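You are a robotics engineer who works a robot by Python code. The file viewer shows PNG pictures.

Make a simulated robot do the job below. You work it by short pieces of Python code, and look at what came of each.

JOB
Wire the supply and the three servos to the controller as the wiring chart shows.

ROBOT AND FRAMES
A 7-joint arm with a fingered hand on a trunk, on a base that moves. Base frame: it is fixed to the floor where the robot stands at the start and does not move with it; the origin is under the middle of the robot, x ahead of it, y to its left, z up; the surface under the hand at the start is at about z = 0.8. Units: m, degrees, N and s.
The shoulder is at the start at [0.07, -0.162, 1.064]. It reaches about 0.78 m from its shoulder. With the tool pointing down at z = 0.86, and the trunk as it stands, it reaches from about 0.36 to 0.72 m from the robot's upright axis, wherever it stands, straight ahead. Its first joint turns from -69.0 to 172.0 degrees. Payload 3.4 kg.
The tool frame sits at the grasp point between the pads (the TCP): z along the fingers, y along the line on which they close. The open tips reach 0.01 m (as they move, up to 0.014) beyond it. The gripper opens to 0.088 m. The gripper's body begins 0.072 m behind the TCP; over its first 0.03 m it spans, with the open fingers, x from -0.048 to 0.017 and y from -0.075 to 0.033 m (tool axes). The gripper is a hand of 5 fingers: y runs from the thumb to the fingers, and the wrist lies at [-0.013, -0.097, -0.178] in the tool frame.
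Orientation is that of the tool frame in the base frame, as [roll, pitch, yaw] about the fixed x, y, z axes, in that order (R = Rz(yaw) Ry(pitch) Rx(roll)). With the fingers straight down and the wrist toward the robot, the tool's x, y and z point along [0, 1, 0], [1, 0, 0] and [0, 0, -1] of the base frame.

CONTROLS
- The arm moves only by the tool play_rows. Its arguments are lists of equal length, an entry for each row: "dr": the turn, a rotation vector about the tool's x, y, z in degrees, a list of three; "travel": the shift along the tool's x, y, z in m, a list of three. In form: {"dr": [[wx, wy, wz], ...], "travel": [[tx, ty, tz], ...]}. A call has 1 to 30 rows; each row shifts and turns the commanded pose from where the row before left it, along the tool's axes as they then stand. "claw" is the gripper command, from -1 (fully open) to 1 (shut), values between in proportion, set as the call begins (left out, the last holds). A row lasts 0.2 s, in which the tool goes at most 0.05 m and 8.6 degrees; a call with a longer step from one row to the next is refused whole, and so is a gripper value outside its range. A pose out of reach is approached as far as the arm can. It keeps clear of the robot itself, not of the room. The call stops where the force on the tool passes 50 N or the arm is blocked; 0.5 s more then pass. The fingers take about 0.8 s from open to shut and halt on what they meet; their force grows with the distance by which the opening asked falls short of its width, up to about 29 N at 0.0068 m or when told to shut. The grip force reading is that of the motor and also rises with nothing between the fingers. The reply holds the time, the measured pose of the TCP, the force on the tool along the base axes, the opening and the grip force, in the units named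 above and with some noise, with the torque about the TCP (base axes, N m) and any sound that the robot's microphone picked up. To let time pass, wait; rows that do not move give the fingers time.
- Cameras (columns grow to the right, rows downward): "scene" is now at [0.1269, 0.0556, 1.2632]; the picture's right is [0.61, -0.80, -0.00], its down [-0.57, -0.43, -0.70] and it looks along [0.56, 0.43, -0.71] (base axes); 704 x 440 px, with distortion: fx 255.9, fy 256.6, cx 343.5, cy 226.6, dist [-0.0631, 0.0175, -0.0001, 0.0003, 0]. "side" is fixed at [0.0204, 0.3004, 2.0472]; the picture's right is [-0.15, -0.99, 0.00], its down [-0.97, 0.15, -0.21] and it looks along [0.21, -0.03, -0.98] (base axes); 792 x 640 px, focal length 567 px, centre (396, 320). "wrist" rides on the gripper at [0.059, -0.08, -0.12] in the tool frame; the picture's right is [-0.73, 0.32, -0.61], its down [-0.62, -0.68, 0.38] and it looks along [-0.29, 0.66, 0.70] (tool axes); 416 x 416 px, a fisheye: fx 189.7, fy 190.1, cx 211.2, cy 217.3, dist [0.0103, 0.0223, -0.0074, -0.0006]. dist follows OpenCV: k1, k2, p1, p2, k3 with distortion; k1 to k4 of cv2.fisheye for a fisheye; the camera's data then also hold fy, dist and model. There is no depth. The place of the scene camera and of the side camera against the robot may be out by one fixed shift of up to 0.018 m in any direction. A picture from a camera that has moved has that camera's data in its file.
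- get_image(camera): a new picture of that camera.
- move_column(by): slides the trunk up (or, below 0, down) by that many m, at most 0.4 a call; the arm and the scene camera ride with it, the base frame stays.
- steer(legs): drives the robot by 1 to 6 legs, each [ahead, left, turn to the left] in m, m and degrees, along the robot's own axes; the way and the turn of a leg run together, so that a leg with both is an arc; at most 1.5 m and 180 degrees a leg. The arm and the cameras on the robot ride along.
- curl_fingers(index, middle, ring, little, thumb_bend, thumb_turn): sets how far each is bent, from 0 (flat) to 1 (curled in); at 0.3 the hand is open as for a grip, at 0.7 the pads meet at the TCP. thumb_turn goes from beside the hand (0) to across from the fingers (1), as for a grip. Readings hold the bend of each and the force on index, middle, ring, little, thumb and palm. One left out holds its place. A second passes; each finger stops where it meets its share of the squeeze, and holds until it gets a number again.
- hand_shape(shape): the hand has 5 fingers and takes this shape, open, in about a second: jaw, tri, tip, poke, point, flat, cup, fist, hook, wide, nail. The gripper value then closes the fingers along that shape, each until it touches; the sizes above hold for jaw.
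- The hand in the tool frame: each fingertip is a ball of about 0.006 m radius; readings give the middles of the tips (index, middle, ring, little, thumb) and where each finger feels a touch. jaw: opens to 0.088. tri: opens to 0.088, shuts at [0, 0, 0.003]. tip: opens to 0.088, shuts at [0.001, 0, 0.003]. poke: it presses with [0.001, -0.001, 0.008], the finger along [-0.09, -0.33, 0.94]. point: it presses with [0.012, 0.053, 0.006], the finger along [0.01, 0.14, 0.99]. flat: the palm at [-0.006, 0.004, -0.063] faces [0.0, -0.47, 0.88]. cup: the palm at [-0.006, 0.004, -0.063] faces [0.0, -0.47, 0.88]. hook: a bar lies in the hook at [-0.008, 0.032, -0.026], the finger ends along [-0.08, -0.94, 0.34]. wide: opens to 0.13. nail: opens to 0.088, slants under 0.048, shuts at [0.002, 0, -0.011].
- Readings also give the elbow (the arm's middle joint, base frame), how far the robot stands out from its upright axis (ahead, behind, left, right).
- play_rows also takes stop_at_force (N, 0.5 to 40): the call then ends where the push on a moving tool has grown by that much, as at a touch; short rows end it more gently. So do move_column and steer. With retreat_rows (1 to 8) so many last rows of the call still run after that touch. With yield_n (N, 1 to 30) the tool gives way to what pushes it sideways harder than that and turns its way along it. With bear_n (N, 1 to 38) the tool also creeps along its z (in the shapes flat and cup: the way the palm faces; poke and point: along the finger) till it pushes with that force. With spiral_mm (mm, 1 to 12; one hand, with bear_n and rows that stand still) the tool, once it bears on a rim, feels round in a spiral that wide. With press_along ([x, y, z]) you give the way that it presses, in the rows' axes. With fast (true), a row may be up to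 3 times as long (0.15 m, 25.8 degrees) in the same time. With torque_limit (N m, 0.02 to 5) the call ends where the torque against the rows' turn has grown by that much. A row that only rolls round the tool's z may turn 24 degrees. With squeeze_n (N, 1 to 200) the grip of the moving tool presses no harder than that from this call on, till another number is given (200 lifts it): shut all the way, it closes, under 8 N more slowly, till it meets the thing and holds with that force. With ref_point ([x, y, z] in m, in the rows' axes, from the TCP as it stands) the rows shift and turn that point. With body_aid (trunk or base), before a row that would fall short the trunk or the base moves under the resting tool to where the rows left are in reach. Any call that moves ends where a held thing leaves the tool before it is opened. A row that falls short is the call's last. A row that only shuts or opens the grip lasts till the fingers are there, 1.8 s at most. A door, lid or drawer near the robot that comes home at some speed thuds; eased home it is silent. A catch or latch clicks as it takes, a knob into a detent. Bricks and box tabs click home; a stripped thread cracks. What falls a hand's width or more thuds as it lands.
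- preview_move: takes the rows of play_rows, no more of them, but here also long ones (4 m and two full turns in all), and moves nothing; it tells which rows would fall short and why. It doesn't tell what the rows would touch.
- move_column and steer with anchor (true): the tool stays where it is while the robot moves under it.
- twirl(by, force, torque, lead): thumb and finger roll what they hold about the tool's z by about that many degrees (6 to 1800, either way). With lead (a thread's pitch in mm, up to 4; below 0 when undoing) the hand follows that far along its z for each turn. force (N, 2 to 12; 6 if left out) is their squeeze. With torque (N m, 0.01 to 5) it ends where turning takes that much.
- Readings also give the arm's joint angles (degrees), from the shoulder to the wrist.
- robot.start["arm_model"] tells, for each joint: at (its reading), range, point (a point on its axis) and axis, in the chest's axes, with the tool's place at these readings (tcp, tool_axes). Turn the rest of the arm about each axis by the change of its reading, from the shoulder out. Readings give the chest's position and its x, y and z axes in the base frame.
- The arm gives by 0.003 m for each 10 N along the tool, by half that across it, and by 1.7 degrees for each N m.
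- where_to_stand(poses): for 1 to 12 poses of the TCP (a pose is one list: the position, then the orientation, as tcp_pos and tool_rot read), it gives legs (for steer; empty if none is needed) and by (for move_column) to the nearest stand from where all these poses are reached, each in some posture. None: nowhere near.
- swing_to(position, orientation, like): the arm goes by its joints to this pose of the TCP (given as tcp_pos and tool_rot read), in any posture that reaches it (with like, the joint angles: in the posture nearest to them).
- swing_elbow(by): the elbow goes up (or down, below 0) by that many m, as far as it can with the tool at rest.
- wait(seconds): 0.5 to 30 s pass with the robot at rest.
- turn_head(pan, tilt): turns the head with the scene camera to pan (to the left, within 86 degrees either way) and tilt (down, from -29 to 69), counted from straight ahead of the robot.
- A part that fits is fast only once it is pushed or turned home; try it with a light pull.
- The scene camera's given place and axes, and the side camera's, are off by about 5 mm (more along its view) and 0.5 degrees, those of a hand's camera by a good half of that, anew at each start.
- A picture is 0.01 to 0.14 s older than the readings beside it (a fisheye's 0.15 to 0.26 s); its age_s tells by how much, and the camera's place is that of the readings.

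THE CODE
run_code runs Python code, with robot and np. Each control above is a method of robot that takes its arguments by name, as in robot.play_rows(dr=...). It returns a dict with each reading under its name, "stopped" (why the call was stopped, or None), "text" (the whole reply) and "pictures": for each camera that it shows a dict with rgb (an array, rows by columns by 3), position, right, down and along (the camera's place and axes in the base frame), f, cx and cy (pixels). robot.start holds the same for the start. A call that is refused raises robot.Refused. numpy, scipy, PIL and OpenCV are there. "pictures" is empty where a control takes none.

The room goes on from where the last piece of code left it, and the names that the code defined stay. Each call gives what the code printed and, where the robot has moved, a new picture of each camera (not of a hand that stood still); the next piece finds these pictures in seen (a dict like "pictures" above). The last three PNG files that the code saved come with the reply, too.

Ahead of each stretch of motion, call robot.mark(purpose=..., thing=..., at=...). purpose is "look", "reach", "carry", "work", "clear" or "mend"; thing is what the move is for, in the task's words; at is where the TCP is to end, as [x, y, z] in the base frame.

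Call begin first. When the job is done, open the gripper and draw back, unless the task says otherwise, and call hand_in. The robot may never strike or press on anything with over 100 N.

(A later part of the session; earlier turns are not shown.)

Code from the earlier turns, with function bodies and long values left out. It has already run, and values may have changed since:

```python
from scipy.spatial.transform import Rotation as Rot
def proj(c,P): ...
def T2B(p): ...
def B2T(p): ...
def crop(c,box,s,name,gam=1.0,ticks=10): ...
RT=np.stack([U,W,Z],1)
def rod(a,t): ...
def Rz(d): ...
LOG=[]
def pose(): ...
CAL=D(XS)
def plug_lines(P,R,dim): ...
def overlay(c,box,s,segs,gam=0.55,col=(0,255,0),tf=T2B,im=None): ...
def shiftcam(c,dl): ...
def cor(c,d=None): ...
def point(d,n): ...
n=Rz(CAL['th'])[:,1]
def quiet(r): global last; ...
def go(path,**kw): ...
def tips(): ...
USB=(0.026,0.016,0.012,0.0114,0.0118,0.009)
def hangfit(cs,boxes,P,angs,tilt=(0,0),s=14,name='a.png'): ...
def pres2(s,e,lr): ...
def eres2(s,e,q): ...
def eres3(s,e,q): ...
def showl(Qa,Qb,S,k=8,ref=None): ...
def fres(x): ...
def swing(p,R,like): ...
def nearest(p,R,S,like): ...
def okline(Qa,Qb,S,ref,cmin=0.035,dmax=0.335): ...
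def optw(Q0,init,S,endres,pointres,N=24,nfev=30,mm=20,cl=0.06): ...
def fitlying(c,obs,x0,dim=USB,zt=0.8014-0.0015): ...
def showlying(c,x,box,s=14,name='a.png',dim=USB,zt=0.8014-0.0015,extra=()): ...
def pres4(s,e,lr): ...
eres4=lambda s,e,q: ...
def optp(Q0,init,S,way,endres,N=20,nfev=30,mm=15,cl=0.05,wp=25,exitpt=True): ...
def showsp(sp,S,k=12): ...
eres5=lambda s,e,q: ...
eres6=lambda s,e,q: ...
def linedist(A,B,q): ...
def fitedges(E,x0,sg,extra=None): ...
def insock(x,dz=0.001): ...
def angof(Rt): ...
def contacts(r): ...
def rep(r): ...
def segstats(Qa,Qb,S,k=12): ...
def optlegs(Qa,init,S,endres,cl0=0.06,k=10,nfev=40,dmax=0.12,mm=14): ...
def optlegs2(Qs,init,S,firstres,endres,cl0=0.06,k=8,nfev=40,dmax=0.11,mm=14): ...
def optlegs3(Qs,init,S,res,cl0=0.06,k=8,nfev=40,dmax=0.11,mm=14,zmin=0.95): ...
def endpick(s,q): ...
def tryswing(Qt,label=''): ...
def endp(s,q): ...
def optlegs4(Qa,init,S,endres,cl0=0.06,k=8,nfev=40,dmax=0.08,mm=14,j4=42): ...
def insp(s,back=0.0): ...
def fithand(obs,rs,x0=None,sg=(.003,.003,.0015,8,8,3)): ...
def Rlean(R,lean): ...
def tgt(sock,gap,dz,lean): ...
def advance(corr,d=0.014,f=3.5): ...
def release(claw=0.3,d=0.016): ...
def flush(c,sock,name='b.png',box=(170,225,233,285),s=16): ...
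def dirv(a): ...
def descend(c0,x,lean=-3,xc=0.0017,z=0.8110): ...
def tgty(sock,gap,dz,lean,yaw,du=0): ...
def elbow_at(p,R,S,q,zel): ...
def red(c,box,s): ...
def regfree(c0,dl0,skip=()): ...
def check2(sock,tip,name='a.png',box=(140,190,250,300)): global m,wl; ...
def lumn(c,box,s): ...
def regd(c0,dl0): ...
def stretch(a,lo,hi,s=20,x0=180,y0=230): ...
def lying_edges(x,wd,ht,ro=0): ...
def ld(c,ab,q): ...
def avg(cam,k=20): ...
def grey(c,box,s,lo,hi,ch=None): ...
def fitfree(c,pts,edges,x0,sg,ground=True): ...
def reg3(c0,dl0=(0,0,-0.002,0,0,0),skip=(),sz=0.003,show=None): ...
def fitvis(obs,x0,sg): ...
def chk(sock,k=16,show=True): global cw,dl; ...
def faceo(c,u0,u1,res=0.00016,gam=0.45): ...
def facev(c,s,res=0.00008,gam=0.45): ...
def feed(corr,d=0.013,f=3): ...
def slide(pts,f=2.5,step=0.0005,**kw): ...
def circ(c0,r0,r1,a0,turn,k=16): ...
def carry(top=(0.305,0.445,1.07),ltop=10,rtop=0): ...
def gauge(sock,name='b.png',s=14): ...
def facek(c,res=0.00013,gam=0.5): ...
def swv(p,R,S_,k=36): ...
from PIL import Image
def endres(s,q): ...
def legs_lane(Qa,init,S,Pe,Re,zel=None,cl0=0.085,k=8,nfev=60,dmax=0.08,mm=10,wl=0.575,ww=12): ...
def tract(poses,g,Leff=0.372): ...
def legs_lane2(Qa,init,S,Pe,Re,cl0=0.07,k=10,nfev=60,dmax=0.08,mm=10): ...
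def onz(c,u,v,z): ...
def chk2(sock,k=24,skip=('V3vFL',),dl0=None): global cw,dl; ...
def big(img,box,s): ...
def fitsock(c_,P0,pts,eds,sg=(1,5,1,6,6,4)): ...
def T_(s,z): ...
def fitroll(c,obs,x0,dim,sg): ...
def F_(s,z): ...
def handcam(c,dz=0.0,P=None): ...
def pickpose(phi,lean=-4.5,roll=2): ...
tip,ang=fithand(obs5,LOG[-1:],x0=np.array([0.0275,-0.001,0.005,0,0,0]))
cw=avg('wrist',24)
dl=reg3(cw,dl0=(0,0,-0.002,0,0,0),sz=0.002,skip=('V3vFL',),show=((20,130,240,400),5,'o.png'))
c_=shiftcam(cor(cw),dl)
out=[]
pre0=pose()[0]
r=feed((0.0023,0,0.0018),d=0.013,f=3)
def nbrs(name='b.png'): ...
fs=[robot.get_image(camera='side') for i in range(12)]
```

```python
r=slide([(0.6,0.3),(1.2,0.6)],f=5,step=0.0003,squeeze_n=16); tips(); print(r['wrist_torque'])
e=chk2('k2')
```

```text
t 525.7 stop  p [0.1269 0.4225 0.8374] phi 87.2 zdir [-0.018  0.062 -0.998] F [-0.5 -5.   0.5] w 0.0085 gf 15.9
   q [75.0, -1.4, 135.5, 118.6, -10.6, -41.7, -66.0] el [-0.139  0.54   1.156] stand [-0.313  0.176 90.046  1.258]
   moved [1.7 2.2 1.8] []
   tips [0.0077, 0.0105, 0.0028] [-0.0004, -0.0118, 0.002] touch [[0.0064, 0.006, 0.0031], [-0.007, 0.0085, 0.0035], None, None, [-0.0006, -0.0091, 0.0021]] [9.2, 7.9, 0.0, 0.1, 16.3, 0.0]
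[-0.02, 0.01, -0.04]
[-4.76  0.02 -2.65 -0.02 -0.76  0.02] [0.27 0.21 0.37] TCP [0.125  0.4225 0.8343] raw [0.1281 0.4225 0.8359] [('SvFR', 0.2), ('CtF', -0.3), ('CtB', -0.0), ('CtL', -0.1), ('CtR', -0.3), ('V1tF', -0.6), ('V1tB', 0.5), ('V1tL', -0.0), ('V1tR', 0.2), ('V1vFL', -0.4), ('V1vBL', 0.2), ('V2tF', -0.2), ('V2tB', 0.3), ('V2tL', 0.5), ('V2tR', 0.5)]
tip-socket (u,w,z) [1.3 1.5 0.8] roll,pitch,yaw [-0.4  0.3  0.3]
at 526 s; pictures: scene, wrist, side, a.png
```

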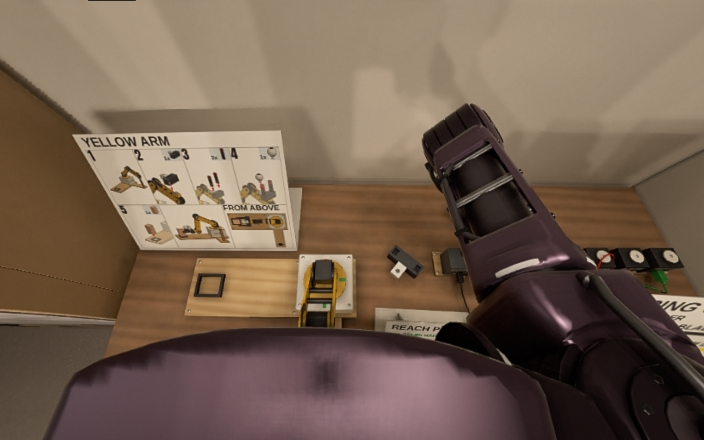

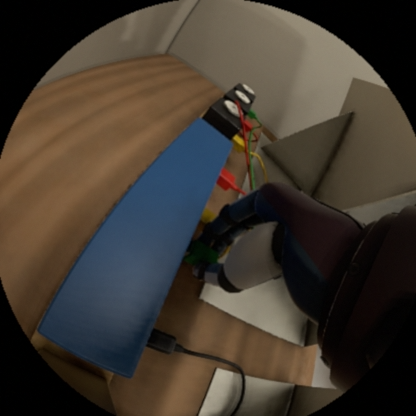

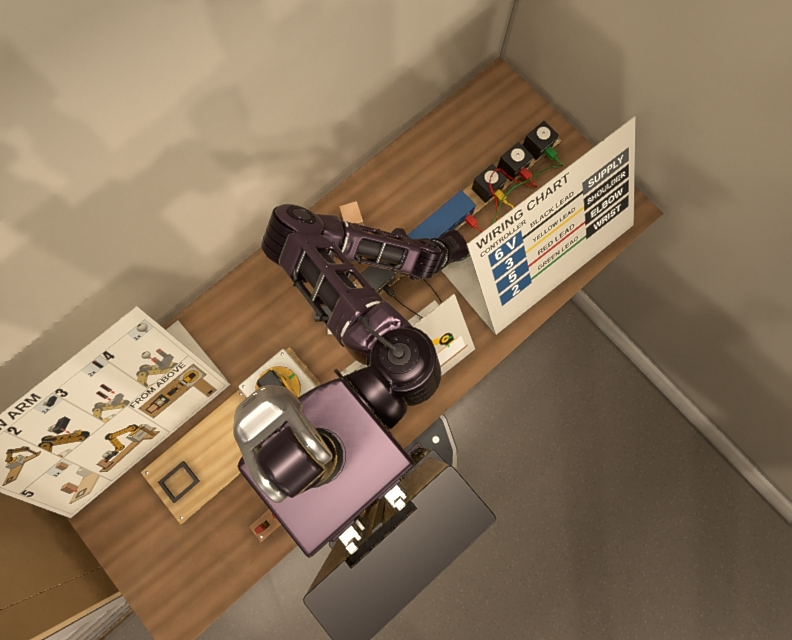

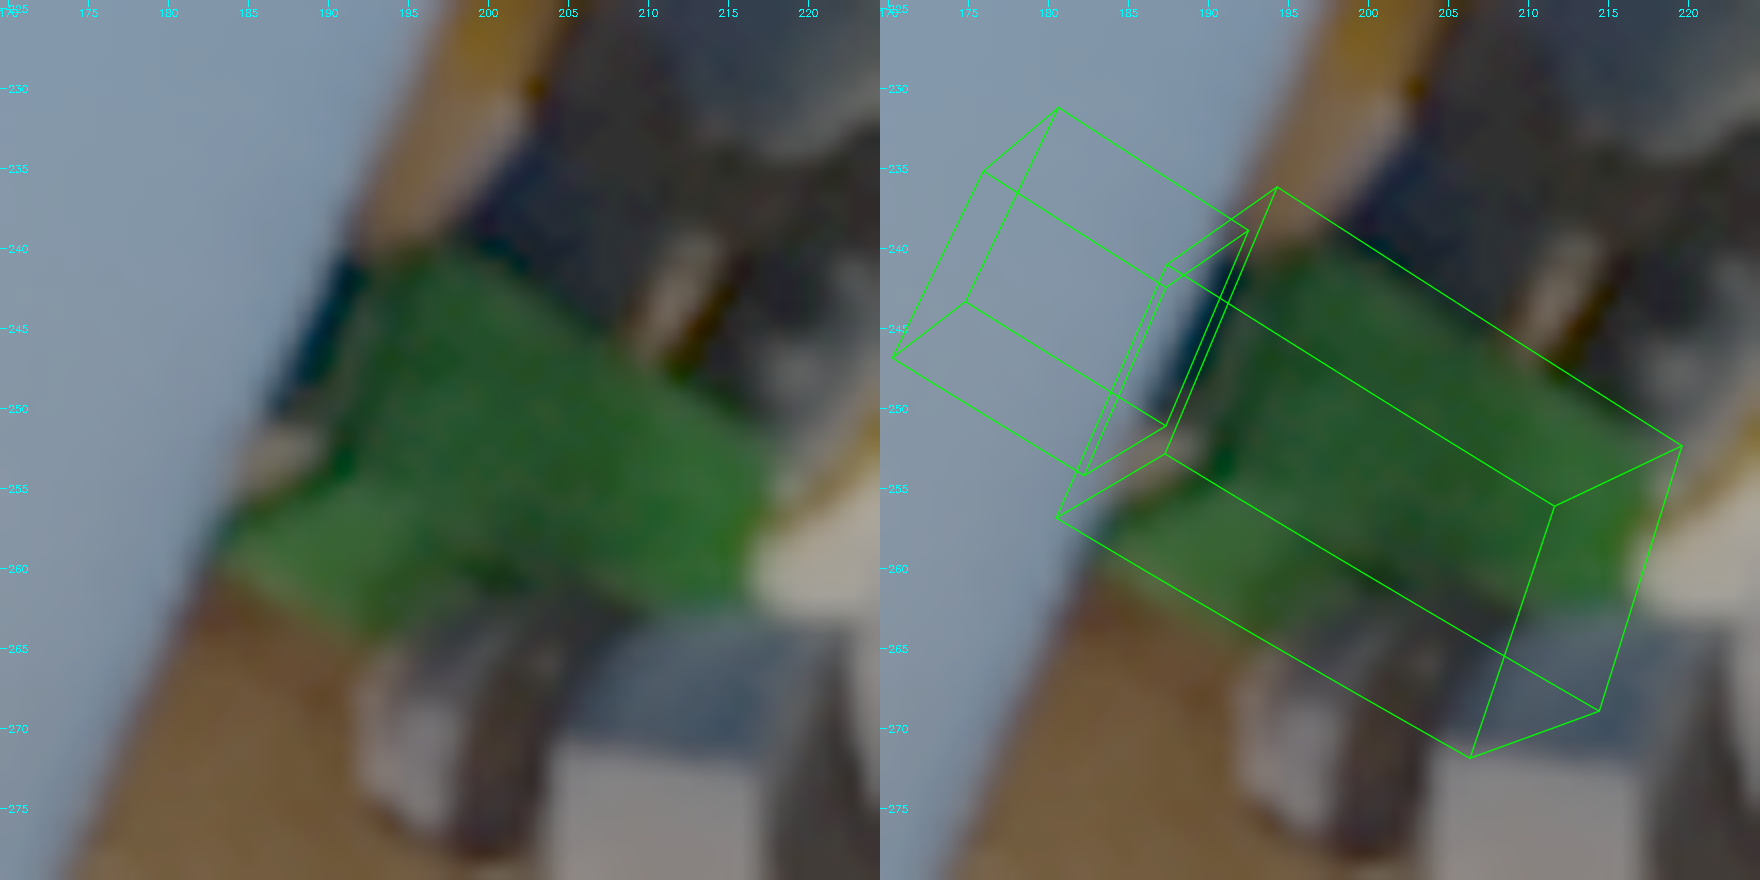

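```python
import re
def row(l):
    p=B2T(l['tcp_pos']); R=RT.T@Rot.from_euler('xyz',l['tool_rot'],degrees=True).as_matrix()
    h=re.findall(r'heard[^\n]*',l['text'])
    return '%.1f p %s ph%.0f ln%.1f F %s T %s gf %.0f %s'%(l['clock'],(p*1000).round(1),np.degrees(np.arctan2(R[1,0],R[0,0])),np.degrees(np.arcsin(-R[1,2])),B2T(l['wrist_force']).round(1),B2T(l['wrist_torque']).round(2),l['finger_force'],h[0][:25] if h else '')
idx=[i for i,l in enumerate(LOG) if 'snap' in l['text']]
print([LOG[i]['clock'] for i in idx])
for i in idx:
    p=B2T(LOG[i]['tcp_pos'])
    if 0.1<p[0]<0.35 or p[0]>0.45:
        print('---')
        for l in LOG[max(0,i-8):i+1]: print(row(l))
print('--- now')
for l in LOG[-4:]: print(row(l))
```

```text
[58.3, 136.4, 136.4, 281.6, 312.9, 380.4, 411.2, 474.4]
---
268.1 p [163.3 425.7 837.8] ph85 ln1.9 F [  3.  -15.3   1.6] T [-0.05 -0.   -0.08] gf 12 
269.1 p [162.4 425.  836.9] ph85 ln1.8 F [ 3.6 -9.   1.4] T [-0.01 -0.05 -0.09] gf 8 
270.9 p [162.4 423.4 837.9] ph85 ln1.7 F [ 0.7 -2.6  0. ] T [-0.01 -0.04 -0.07] gf 7 
272.7 p [162.7 424.7 836.7] ph85 ln1.4 F [-0.2 -0.3 -0.4] T [ 0.01 -0.01 -0.01] gf 0 
274.5 p [159.7 429.1 836.9] ph91 ln-0.1 F [-0.6 -0.1  0.3] T [-0.    0.05 -0.01] gf 0 
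276.5 p [159.7 428.7 836.6] ph91 ln-0.1 F [-0.2  0.   0.3] T [-0.01 -0.02  0.02] gf 11 
278.0 p [157.  429.2 835.9] ph87 ln-4.7 F [0.5 0.2 1.8] T [0.   0.   0.02] gf 11 
279.7 p [159.  432.6 836.6] ph87 ln-4.5 F [ -0.5 -10.    0.2] T [-0.05 -0.    0.  ] gf 11 
281.6 p [157.9 439.3 836.9] ph87 ln-4.5 F [ -2.6 -13.7   2.3] T [0.01 0.05 0.02] gf 26 heard: snap
---
295.9 p [-64.7 559.8 809.1] ph97 ln-0.1 F [0.1 0.3 0.2] T [-0.02  0.    0.  ] gf 0 
298.3 p [-65.5 558.3 810.6] ph97 ln-0.1 F [-0.2 -0.1  0.5] T [-0.   -0.04  0.01] gf 12 
300.7 p [  65.3  478.  1019.6] ph91 ln-0.0 F [-0.2  0.6  0.3] T [0.01 0.01 0.01] gf 12 
303.3 p [ 290.4  485.8 1020.5] ph91 ln-0.0 F [ 0.4  0.  -0.7] T [ 0.    0.02 -0.03] gf 12 
305.1 p [291.  485.4 915.9] ph91 ln-0.0 F [ 0.1 -0.3 -0.6] T [-0.02  0.02 -0.02] gf 12 
307.5 p [314.9 418.2 833.2] ph90 ln2.4 F [ 0.4 -0.   0. ] T [ 0.02  0.01 -0.02] gf 12 
309.5 p [316.1 428.  834.7] ph90 ln2.4 F [0.5 1.7 1. ] T [0.06 0.01 0.01] gf 12 
311.3 p [315.6 436.6 836.2] ph89 ln2.6 F [ -0.2 -17.4  -0.9] T [ 0.22 -0.   -0.21] gf 24 
312.9 p [316.8 436.9 836.7] ph89 ln-1.7 F [  0.5 -16.8  -1.1] T [ 0.05  0.04 -0.13] gf 24 heard: snap
---
395.9 p [225.6 419.3 878.2] ph91 ln9.2 F [0.5 0.3 0.2] T [ 0.02 -0.01  0.01] gf 12 
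397.6 p [223.7 421.1 835.1] ph89 ln1.1 F [-0.2 -0.1 -0.2] T [0.01 0.01 0.02] gf 12 
398.9 p [221.5 421.6 836.6] ph89 ln1.1 F [ 0.2 -1.4 -0.3] T [0.01 0.01 0.01] gf 12 
400.4 p [222.5 422.3 836.5] ph90 ln1.3 F [ 0.2 -1.7  0.9] T [ 0.01 -0.02 -0.04] gf 12 
404.3 p [223.9 424.7 837.7] ph90 ln1.3 F [ 0.9 -2.5  0.3] T [ 0.02 -0.02 -0.04] gf 12 
406.6 p [223.7 426.1 838.6] ph90 ln1.3 F [ 1.  -7.   1.9] T [ 0.02 -0.02 -0.04] gf 16 
408.1 p [224.7 427.5 837.6] ph90 ln1.3 F [ 0.1 -4.7  1.1] T [ 0.01 -0.03 -0.02] gf 16 
410.0 p [224.4 437.  838.3] ph89 ln1.7 F [  1.8 -17.2  -1. ] T [-0.04 -0.1   0.05] gf 27 
411.2 p [223.4 438.9 837.8] ph88 ln-1.7 F [  1.5 -18.9  -2.1] T [ 0.1   0.03 -0.26] gf 27 heard: snap
---
462.1 p [480.9 429.  836.4] ph88 ln2.3 F [-1.1 -6.5  1.8] T [-0.01 -0.02 -0.01] gf 18 
464.2 p [481.8 434.3 837.9] ph88 ln-0.7 F [  0.  -18.3  -2. ] T [ 0.07 -0.07 -0.29] gf 26 
465.6 p [481.6 436.2 837.3] ph87 ln-2.0 F [ -0.5 -20.4  -1.6] T [ 0.16 -0.08 -0.36] gf 27 
467.1 p [480.4 436.5 835.7] ph88 ln-2.2 F [ 0.9 -0.8  2.8] T [ 0.02 -0.04 -0.02] gf 12 
469.1 p [479.9 430.7 834.7] ph90 ln-4.1 F [-0.3 -0.6  0.3] T [0.02 0.03 0.  ] gf 0 
469.9 p [481.7 432.9 836.7] ph94 ln-2.1 F [ 1.  -0.1  0.2] T [0.02 0.02 0.  ] gf 0 
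471.0 p [478.1 432.3 834.9] ph95 ln-2.3 F [-5.6 -1.4 -0.1] T [-0.02  0.    0.16] gf 14 
472.8 p [478.3 438.6 835.8] ph95 ln-1.8 F [ -8.  -15.9   0.4] T [-0.03  0.01  0.01] gf 14 
474.4 p [476.3 444.5 836.4] ph94 ln-1.7 F [ -3.6 -13.4   0.1] T [0.   0.   0.02] gf 12 heard: snap
--- now
520.7 p [122.8 411.2 856.3] ph87 ln-3.2 F [ 0.3 -0.3 -0.5] T [ 0.01 -0.04  0.03] gf 14 
522.0 p [123.  412.4 832.5] ph87 ln-3.7 F [-0.1  0.2  0.9] T [-0.01 -0.   -0.05] gf 14 
524.5 p [125.1 420.3 835.6] ph87 ln-3.7 F [ 1.  -1.6  1.4] T [ 0.02  0.02 -0.02] gf 14 
525.7 p [126.9 422.5 837.4] ph87 ln-3.6 F [-0.5 -5.   0.5] T [-0.02 -0.01 -0.04] gf 16
at 526 s; pictures: none, as the robot has not moved
```

```python
r=slide([(0,0.5),(-0.5,0.5),(-0.5,0),(0,0.2)],f=8,step=0.0003,squeeze_n=18); tips(); print(row(LOG[-1]))
e=chk2('k2')
```

```text
t 527.5 stop  p [0.1273 0.4229 0.8368] phi 86.9 zdir [-0.019  0.062 -0.998] F [-0.6 -7.2  1. ] w 0.0078 gf 17.9
   q [75.3, -1.5, 135.5, 118.5, -10.7, -41.1, -65.7] el [-0.142  0.539  1.161] stand [-0.313  0.175 90.05   1.258]
   moved [ 0.4  0.5 -0.6] []
   tips [0.007, 0.0103, 0.0039] [-0.0015, -0.0121, 0.0027] touch [[0.0067, 0.0062, 0.0038], [-0.008, 0.0083, 0.0026], None, None, [-0.0009, -0.0089, 0.0031]] [9.6, 9.1, 0.0, 0.1, 18.4, 0.1]
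527.5 p [127.3 422.9 836.8] ph87 ln-3.6 F [-0.6 -7.2  1. ] T [ 0.04 -0.01 -0.07] gf 18 
[-3.57  0.23 -3.46 -0.02 -0.79  0.07] [0.28 0.21 0.37] TCP [0.1254 0.4247 0.8347] raw [0.1272 0.4244 0.8371] [('SvFR', 0.2), ('CtF', -0.2), ('CtB', -0.0), ('CtL', -0.1), ('CtR', -0.4), ('V1tF', -0.3), ('V1tB', 0.0), ('V1tL', -0.1), ('V1tR', 0.1), ('V1vFL', -0.3), ('V1vBL', 0.2), ('V2tF', -0.1), ('V2tB', 0.4), ('V2tL', 0.7), ('V2tR', 0.4)]
tip-socket (u,w,z) [1.8 3.8 1.3] roll,pitch,yaw [-0.5  0.2 -0. ]
at 528 s; pictures: scene, wrist, side, a.png
```

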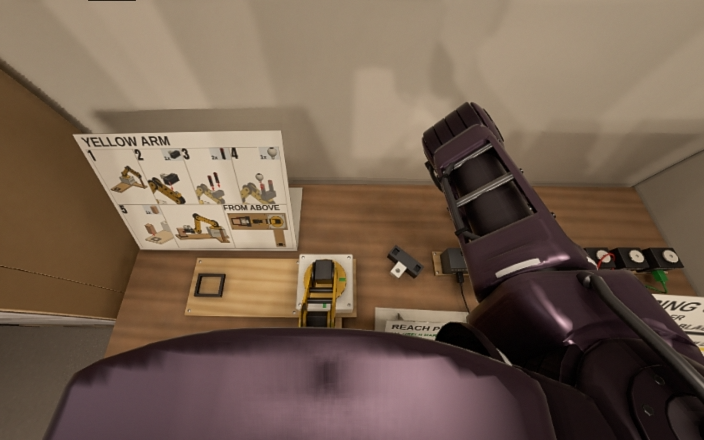

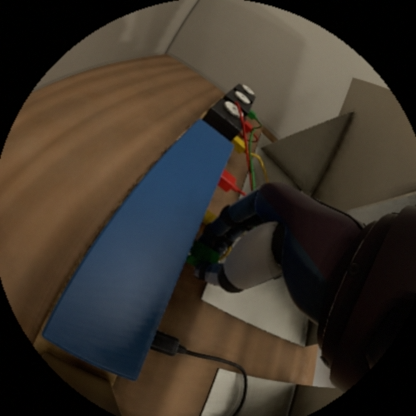

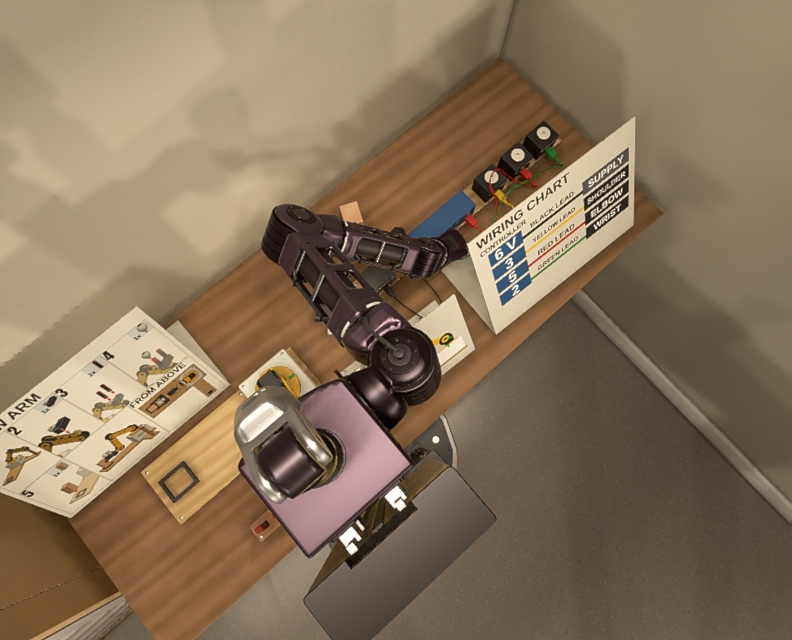

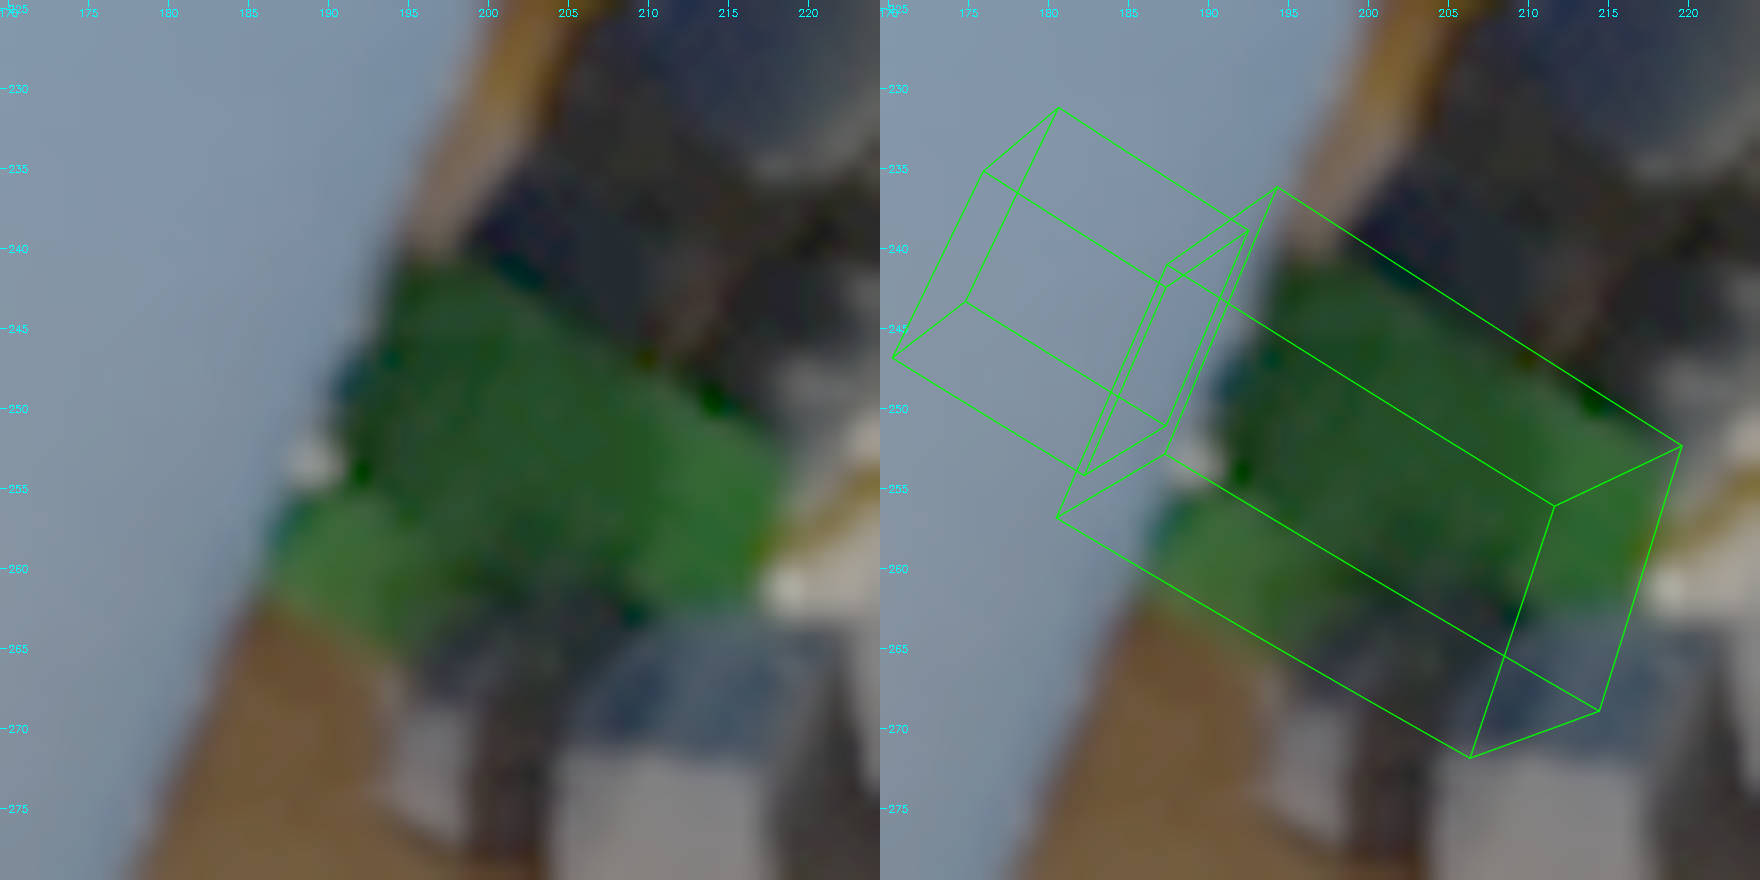

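```python
r=slide([(-0.6,0.2),(-1.2,0.3)],f=9,step=0.00025,squeeze_n=19); tips(); print(row(LOG[-1]))
e=chk2('k2')
```

```text
t 528.7 stop  p [0.128  0.4237 0.8361] phi 86.5 zdir [-0.015  0.064 -0.998] F [ 4.5 -8.9 -0.1] w 0.0064 gf 19.1
   q [75.5, -1.7, 135.5, 118.4, -10.7, -40.4, -65.4] el [-0.141  0.541  1.164] stand [-0.312  0.175 90.038  1.258]
   moved [ 0.7  0.7 -0.7] []
   tips [0.0103, 0.0079, 0.0028] [-0.0013, -0.0115, 0.0036] touch [[0.0112, 0.0043, 0.0034], [-0.0055, 0.0076, 0.0025], None, None, [-0.001, -0.0095, 0.0032]] [12.2, 12.5, 0.0, 0.0, 18.7, 0.1]
528.7 p [128.  423.7 836.1] ph86 ln-3.7 F [ 4.5 -8.9 -0.1] T [-0.03 -0.03 -0.26] gf 19 
[-4.92  1.02 -2.7  -0.03 -0.86  0.06] [0.28 0.21 0.37] TCP [0.1263 0.4246 0.835 ] raw [0.1293 0.4236 0.8366] [('SvFR', 0.3), ('CtF', -0.2), ('CtB', -0.1), ('CtL', -0.2), ('CtR', -0.4), ('V1tF', -0.2), ('V1tB', -0.0), ('V1tL', -0.2), ('V1tR', -0.1), ('V1vFL', -0.2), ('V1vBL', 0.2), ('V2tF', 0.1), ('V2tB', 0.3), ('V2tL', 0.8), ('V2tR', 0.3)]
tip-socket (u,w,z) [2.9 3.7 1.6] roll,pitch,yaw [-0.7  0.2 -0.4]
at 529 s; pictures: scene, wrist, side, a.png
```

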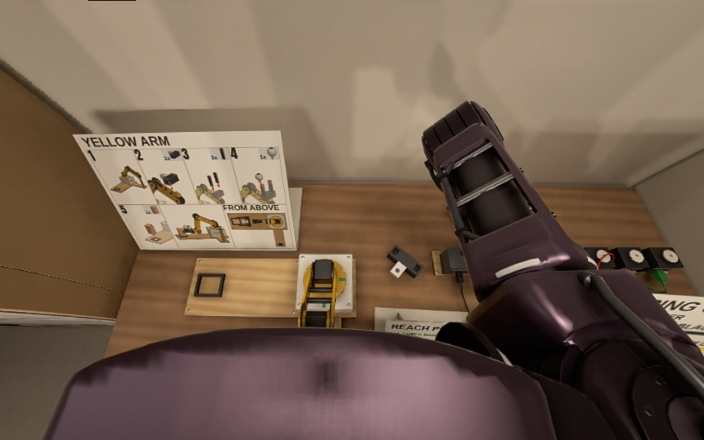

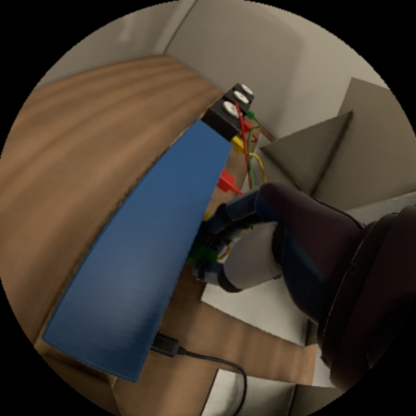

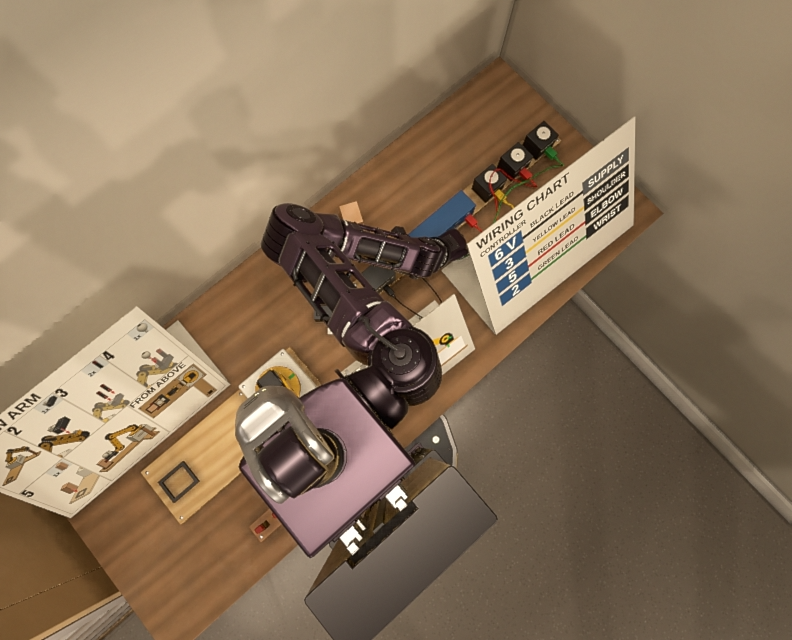

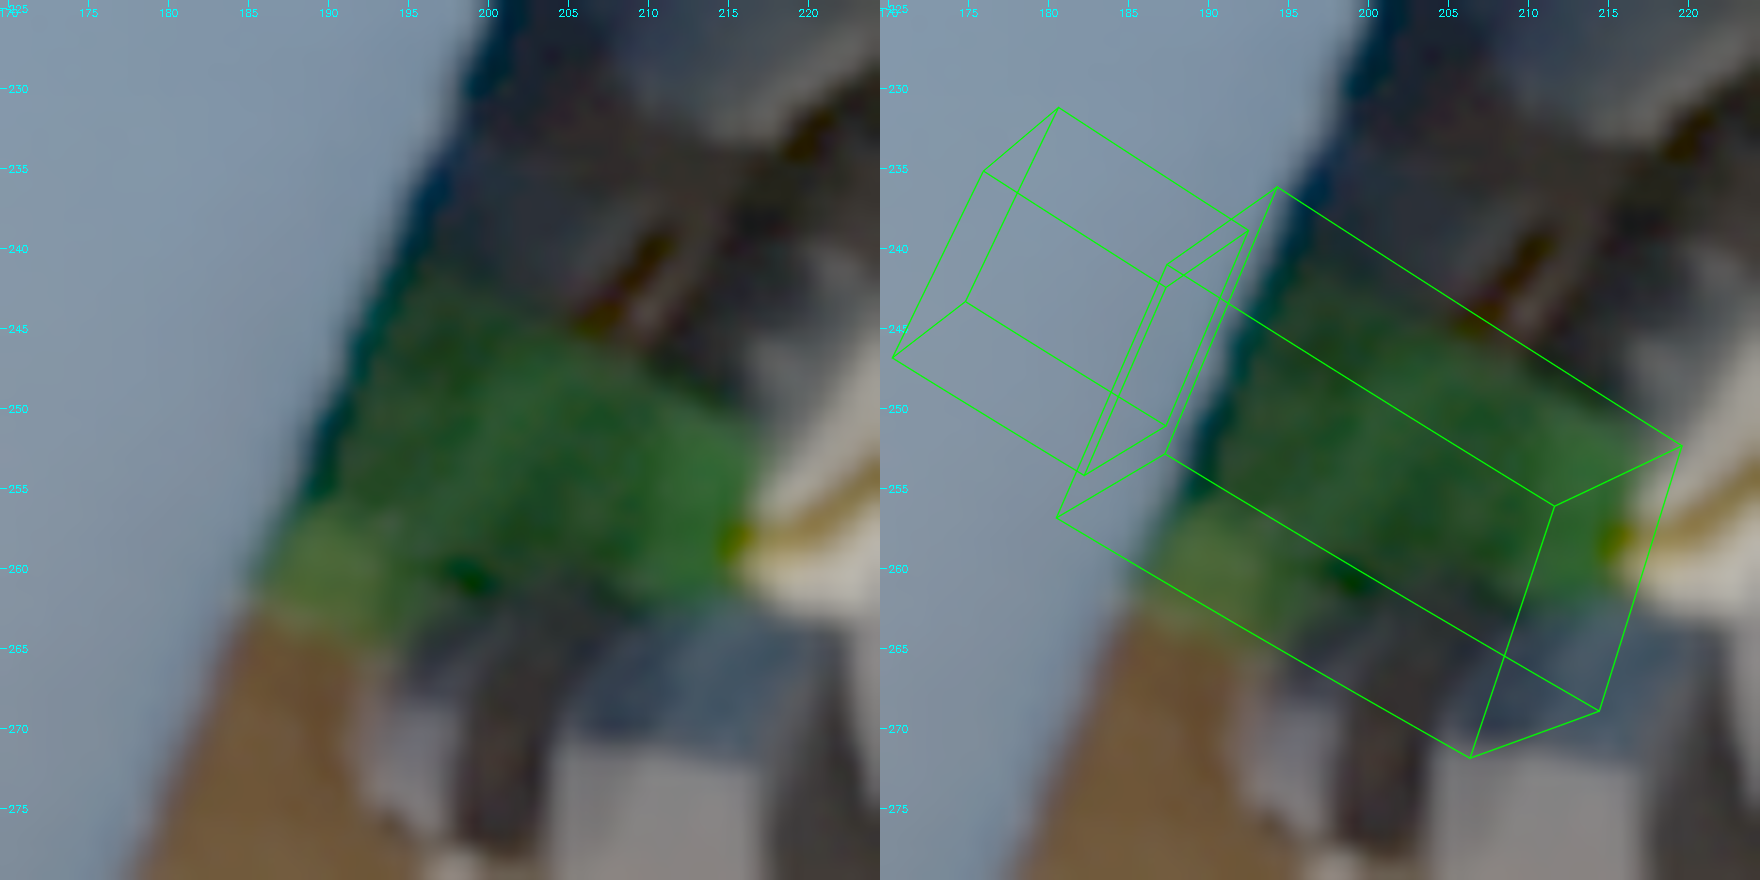

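```python
def pivot(dyaw=0,dlean=0,sh=(0,0),k=5,f=3,**kw):
    "turn the hand about the plug's tip (yaw + = counter-clockwise from above), shift (u,z) mm, under a push along the socket"
    p,R=pose(); c=p+R@tip; path=[(p,R)]
    for i in range(1,k+1):
        a=i/k; Q=Rz(dyaw*a)@rod(np.array([1.,0,0]),np.radians(-dlean*a))
        path.append((c+Q@(p-c)+np.array([sh[0],0,sh[1]])*1e-3*a,Q@R))
    path.append(path[-1])
    r=go(path,bear_n=f,press_along=(R.T@n).round(4).tolist(),**kw); tips(); print(row(LOG[-1])); return r
robot.mark(purpose='work',thing='green plug into controller port 2',at=T2B(np.array([0.124,0.433,0.835])).tolist())
r=pivot(dyaw=-2.5,sh=(-0.8,0),k=5,f=3,squeeze_n=11)
e=chk2('k2')
```

```text
t 530.1 stop  p [0.1251 0.4243 0.8371] phi 84.5 zdir [-0.011  0.066 -0.998] F [ 3.  -4.4  0.5] w 0.0065 gf 11.7
   q [76.1, -2.0, 136.1, 118.6, -10.3, -38.7, -64.3] el [-0.144  0.541  1.165] stand [-0.312  0.176 90.05   1.258]
   tips [0.0084, 0.0098, 0.0039] [-0.0013, -0.0115, 0.0036] touch [[0.0069, 0.0066, 0.004], [-0.0078, 0.0078, 0.0037], None, None, [-0.0007, -0.0092, 0.0029]] [8.1, 6.5, 0.0, 0.0, 12.1, 0.1]
530.1 p [125.1 424.3 837.1] ph84 ln-3.8 F [ 3.  -4.4  0.5] T [-0.02 -0.08 -0.09] gf 12 
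[-5.19  1.31 -3.22  0.01 -0.88  0.21] [0.28 0.21 0.37] TCP [0.1234 0.4257 0.8348] raw [0.1265 0.4241 0.837 ] [('SvFR', 0.0), ('CtF', -0.2), ('CtB', 0.1), ('CtL', -0.1), ('CtR', -0.3), ('V1tF', -0.3), ('V1tB', 0.2), ('V1tL', -0.1), ('V1tR', -0.0), ('V1vFL', -0.1), ('V1vBL', 0.2), ('V2tF', -0.2), ('V2tB', 0.2), ('V2tL', 0.5), ('V2tR', 0.5)]
tip-socket (u,w,z) [1.  4.8 1.5] roll,pitch,yaw [-0.9  0.  -2.3]
at 530 s; pictures: scene, wrist, side, a.png
```

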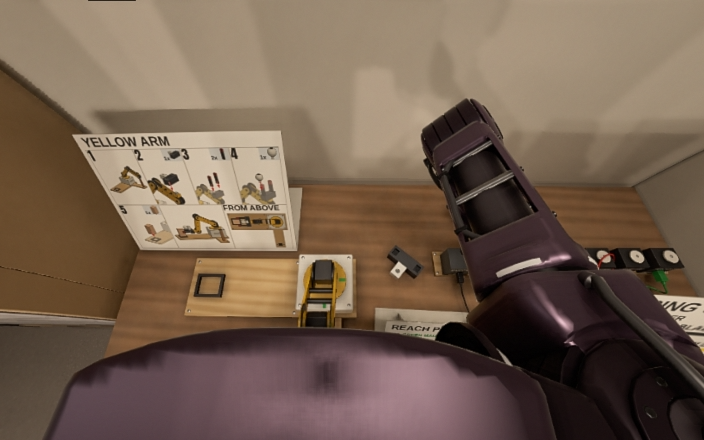

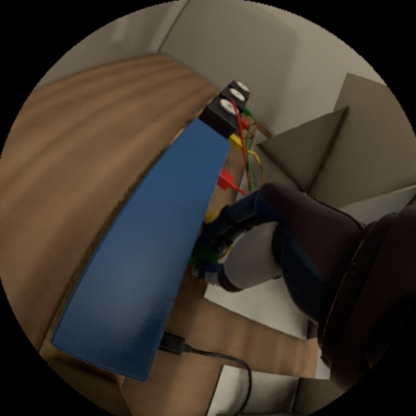

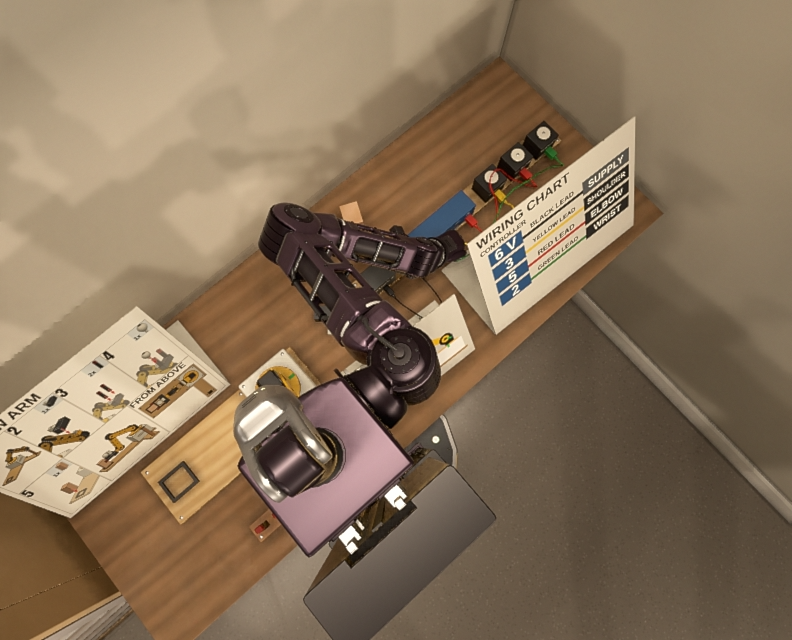

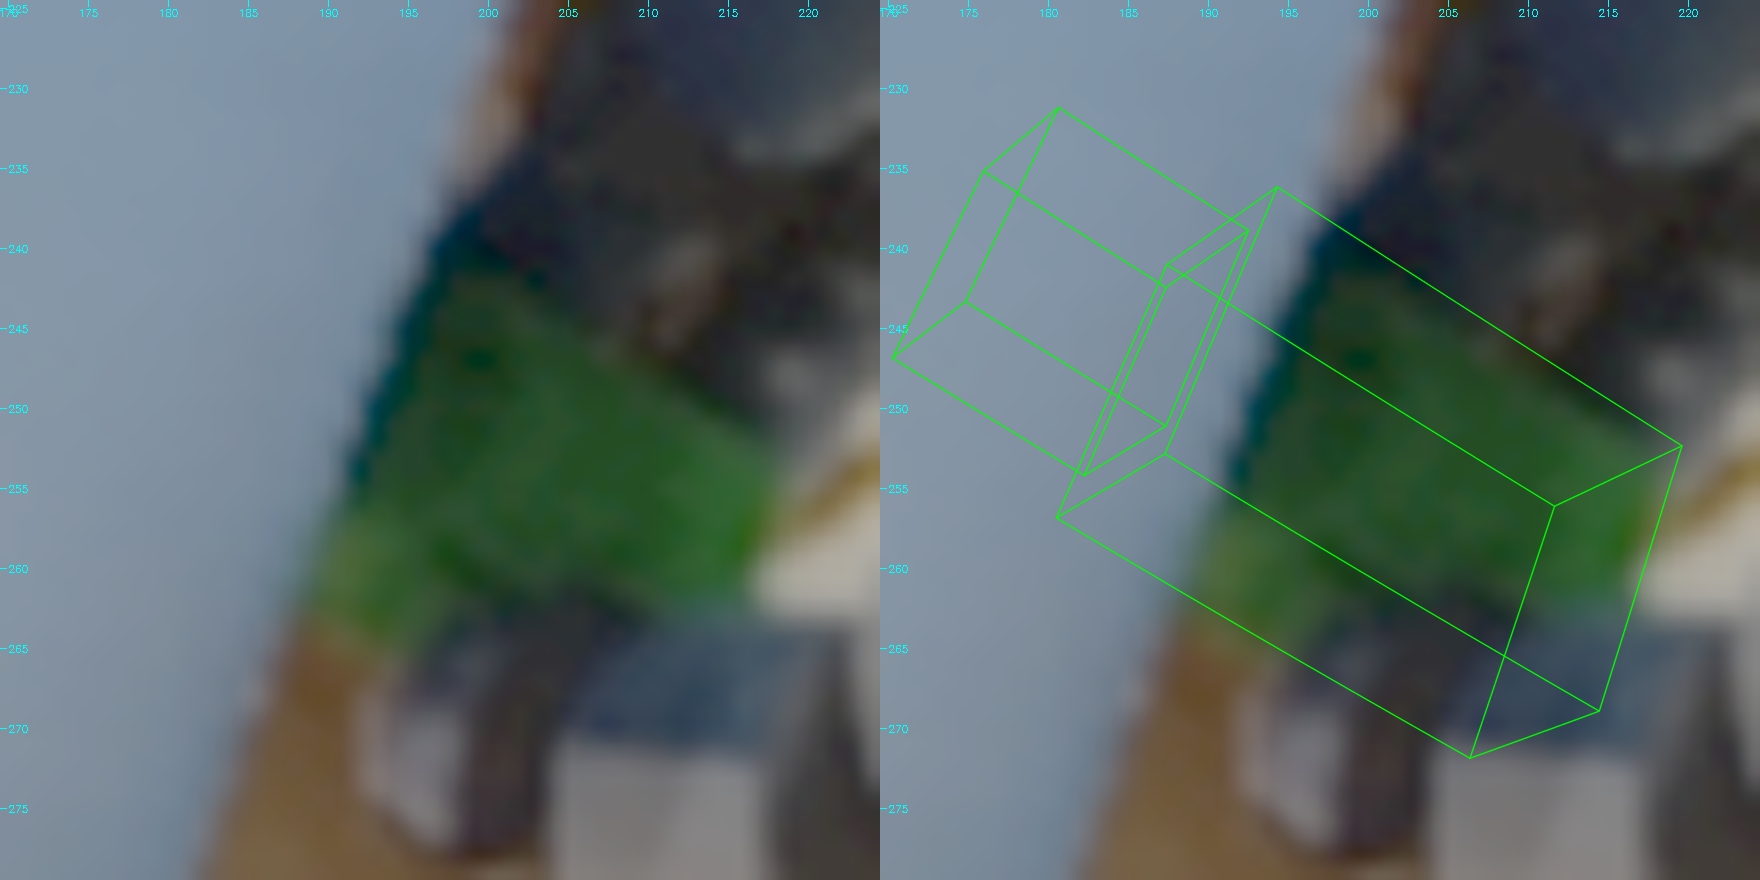

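```python
r=pivot(dyaw=0,sh=(0.3,0),k=6,f=13,squeeze_n=15)
e=chk2('k2')
```

```text
t 531.7 stop  p [0.1239 0.4268 0.8372] phi 84.3 zdir [-0.01   0.059 -0.998] F [  1.6 -11.4   2.2] w 0.0066 gf 15.3
   q [76.7, -2.2, 136.1, 117.7, -11.0, -36.9, -64.0] el [-0.145  0.542  1.166] stand [-0.314  0.174 90.038  1.258]
   tips [0.0073, 0.0098, 0.0035] [-0.0021, -0.0126, 0.0028] touch [[0.0067, 0.0069, 0.0042], [-0.0094, 0.0086, 0.0045], None, None, [-0.0027, -0.0094, 0.0027]] [8.9, 8.5, 0.0, 0.0, 16.2, 0.1]
531.7 p [123.9 426.8 837.2] ph84 ln-3.4 F [  1.6 -11.4   2.2] T [-0.02 -0.03 -0.14] gf 15 
[-5.47  1.11 -4.31  0.02 -0.86  0.06] [0.29 0.21 0.37] TCP [0.1233 0.4284 0.8353] raw [0.1268 0.4272 0.8386] [('SvFR', -0.1), ('CtF', -0.2), ('CtB', 0.2), ('CtL', -0.0), ('CtR', -0.3), ('V1tF', 0.0), ('V1tB', 0.3), ('V1tL', -0.0), ('V1tR', 0.0), ('V1vFL', -0.1), ('V1vBL', 0.2), ('V2tF', -0.4), ('V2tB', 0.1), ('V2tL', 0.5), ('V2tR', 0.4)]
tip-socket (u,w,z) [1.  7.5 1.8] roll,pitch,yaw [-0.8  0.3 -2.6]
at 532 s; pictures: scene, wrist, side, a.png
```

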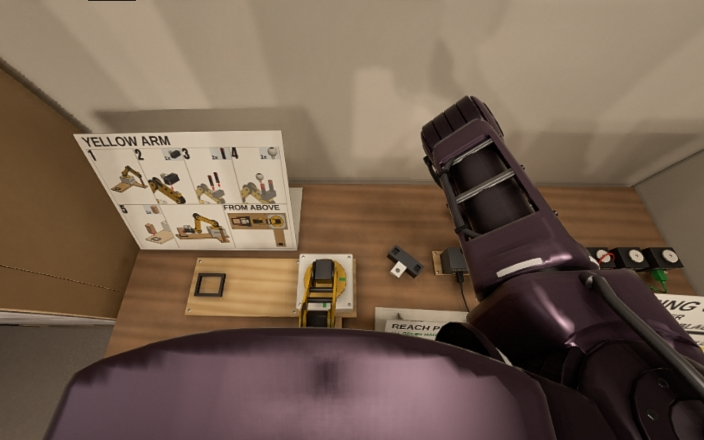

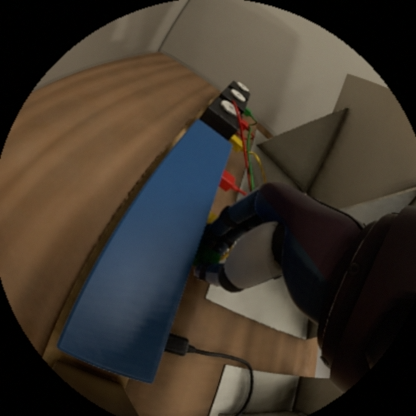

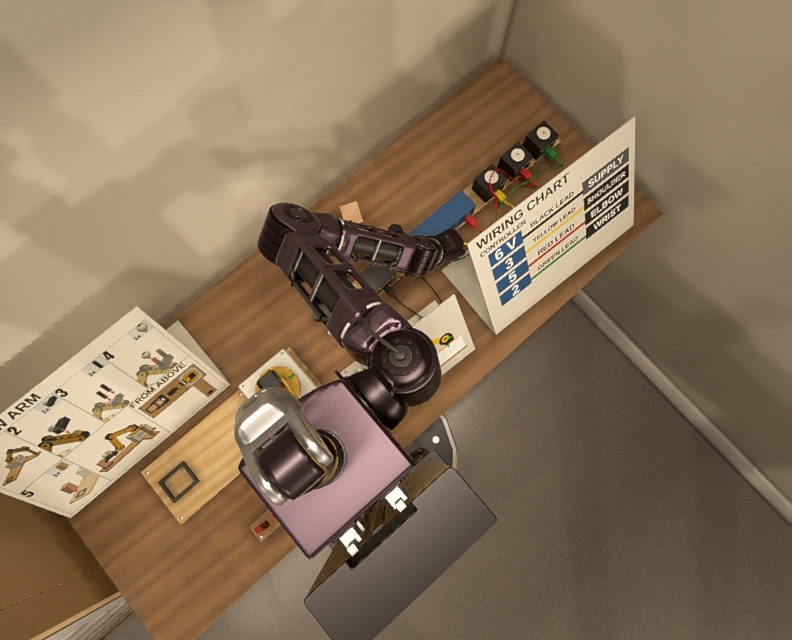

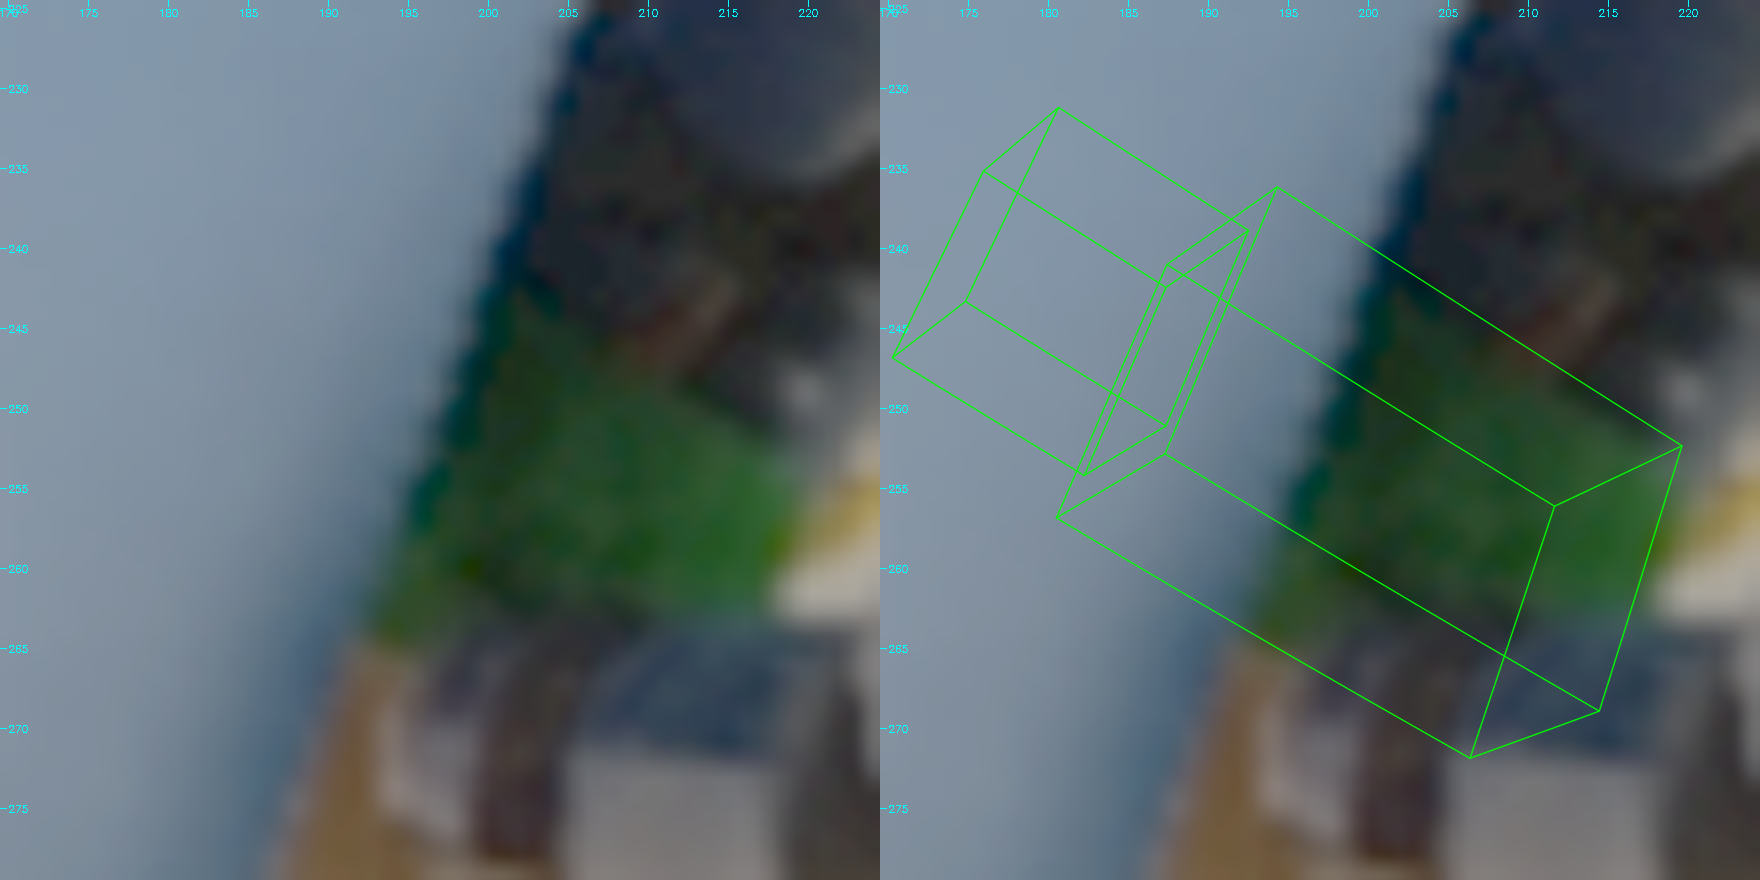

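```python
r=pivot(dyaw=-1.2,dlean=-1.0,sh=(0.2,0.4),k=6,f=18,squeeze_n=21)
e=chk2('k2')
```

```text
t 533.5 stop  p [0.1236 0.4343 0.8384] phi 82.8 zdir [-0.009  0.079 -0.997] F [  0.4 -15.9   2.7] w 0.0066 gf 20.6
   q [77.9, -2.0, 136.7, 117.0, -11.1, -35.2, -62.8] el [-0.146  0.545  1.172] stand [-0.314  0.174 90.038  1.257]
   tips [0.0013, 0.0108, 0.0039] [-0.0066, -0.0124, 0.0024] touch [[0.0014, 0.0072, 0.004], [-0.0121, 0.0078, 0.0049], None, None, [-0.0061, -0.0077, 0.0022]] [12.8, 13.2, 0.0, 0.0, 22.0, 0.0]
533.5 p [123.6 434.3 838.4] ph83 ln-4.5 F [  0.4 -15.9   2.7] T [-0.03 -0.09 -0.14] gf 21 
[-6.44 -0.49 -3.84 -0.   -0.76  0.  ] [0.33 0.22 0.42] TCP [0.1227 0.4344 0.8356] raw [0.1275 0.4349 0.8385] [('SvFR', -0.2), ('CtF', -0.3), ('CtB', 0.3), ('CtL', 0.0), ('CtR', -0.2), ('V1tF', -0.2), ('V1tB', 0.1), ('V1tL', -0.0), ('V1tR', 0.1), ('V1vFL', 0.1), ('V1vBL', -0.2), ('V2tF', -0.5), ('V2tB', -0.1), ('V2tL', 0.6), ('V2tR', 0.4), ('V2vBL', -0.3)]
tip-socket (u,w,z) [ 1.2 13.5  2.6] roll,pitch,yaw [-0.7 -0.6 -4.3]
at 534 s; pictures: scene, wrist, side, a.png
```

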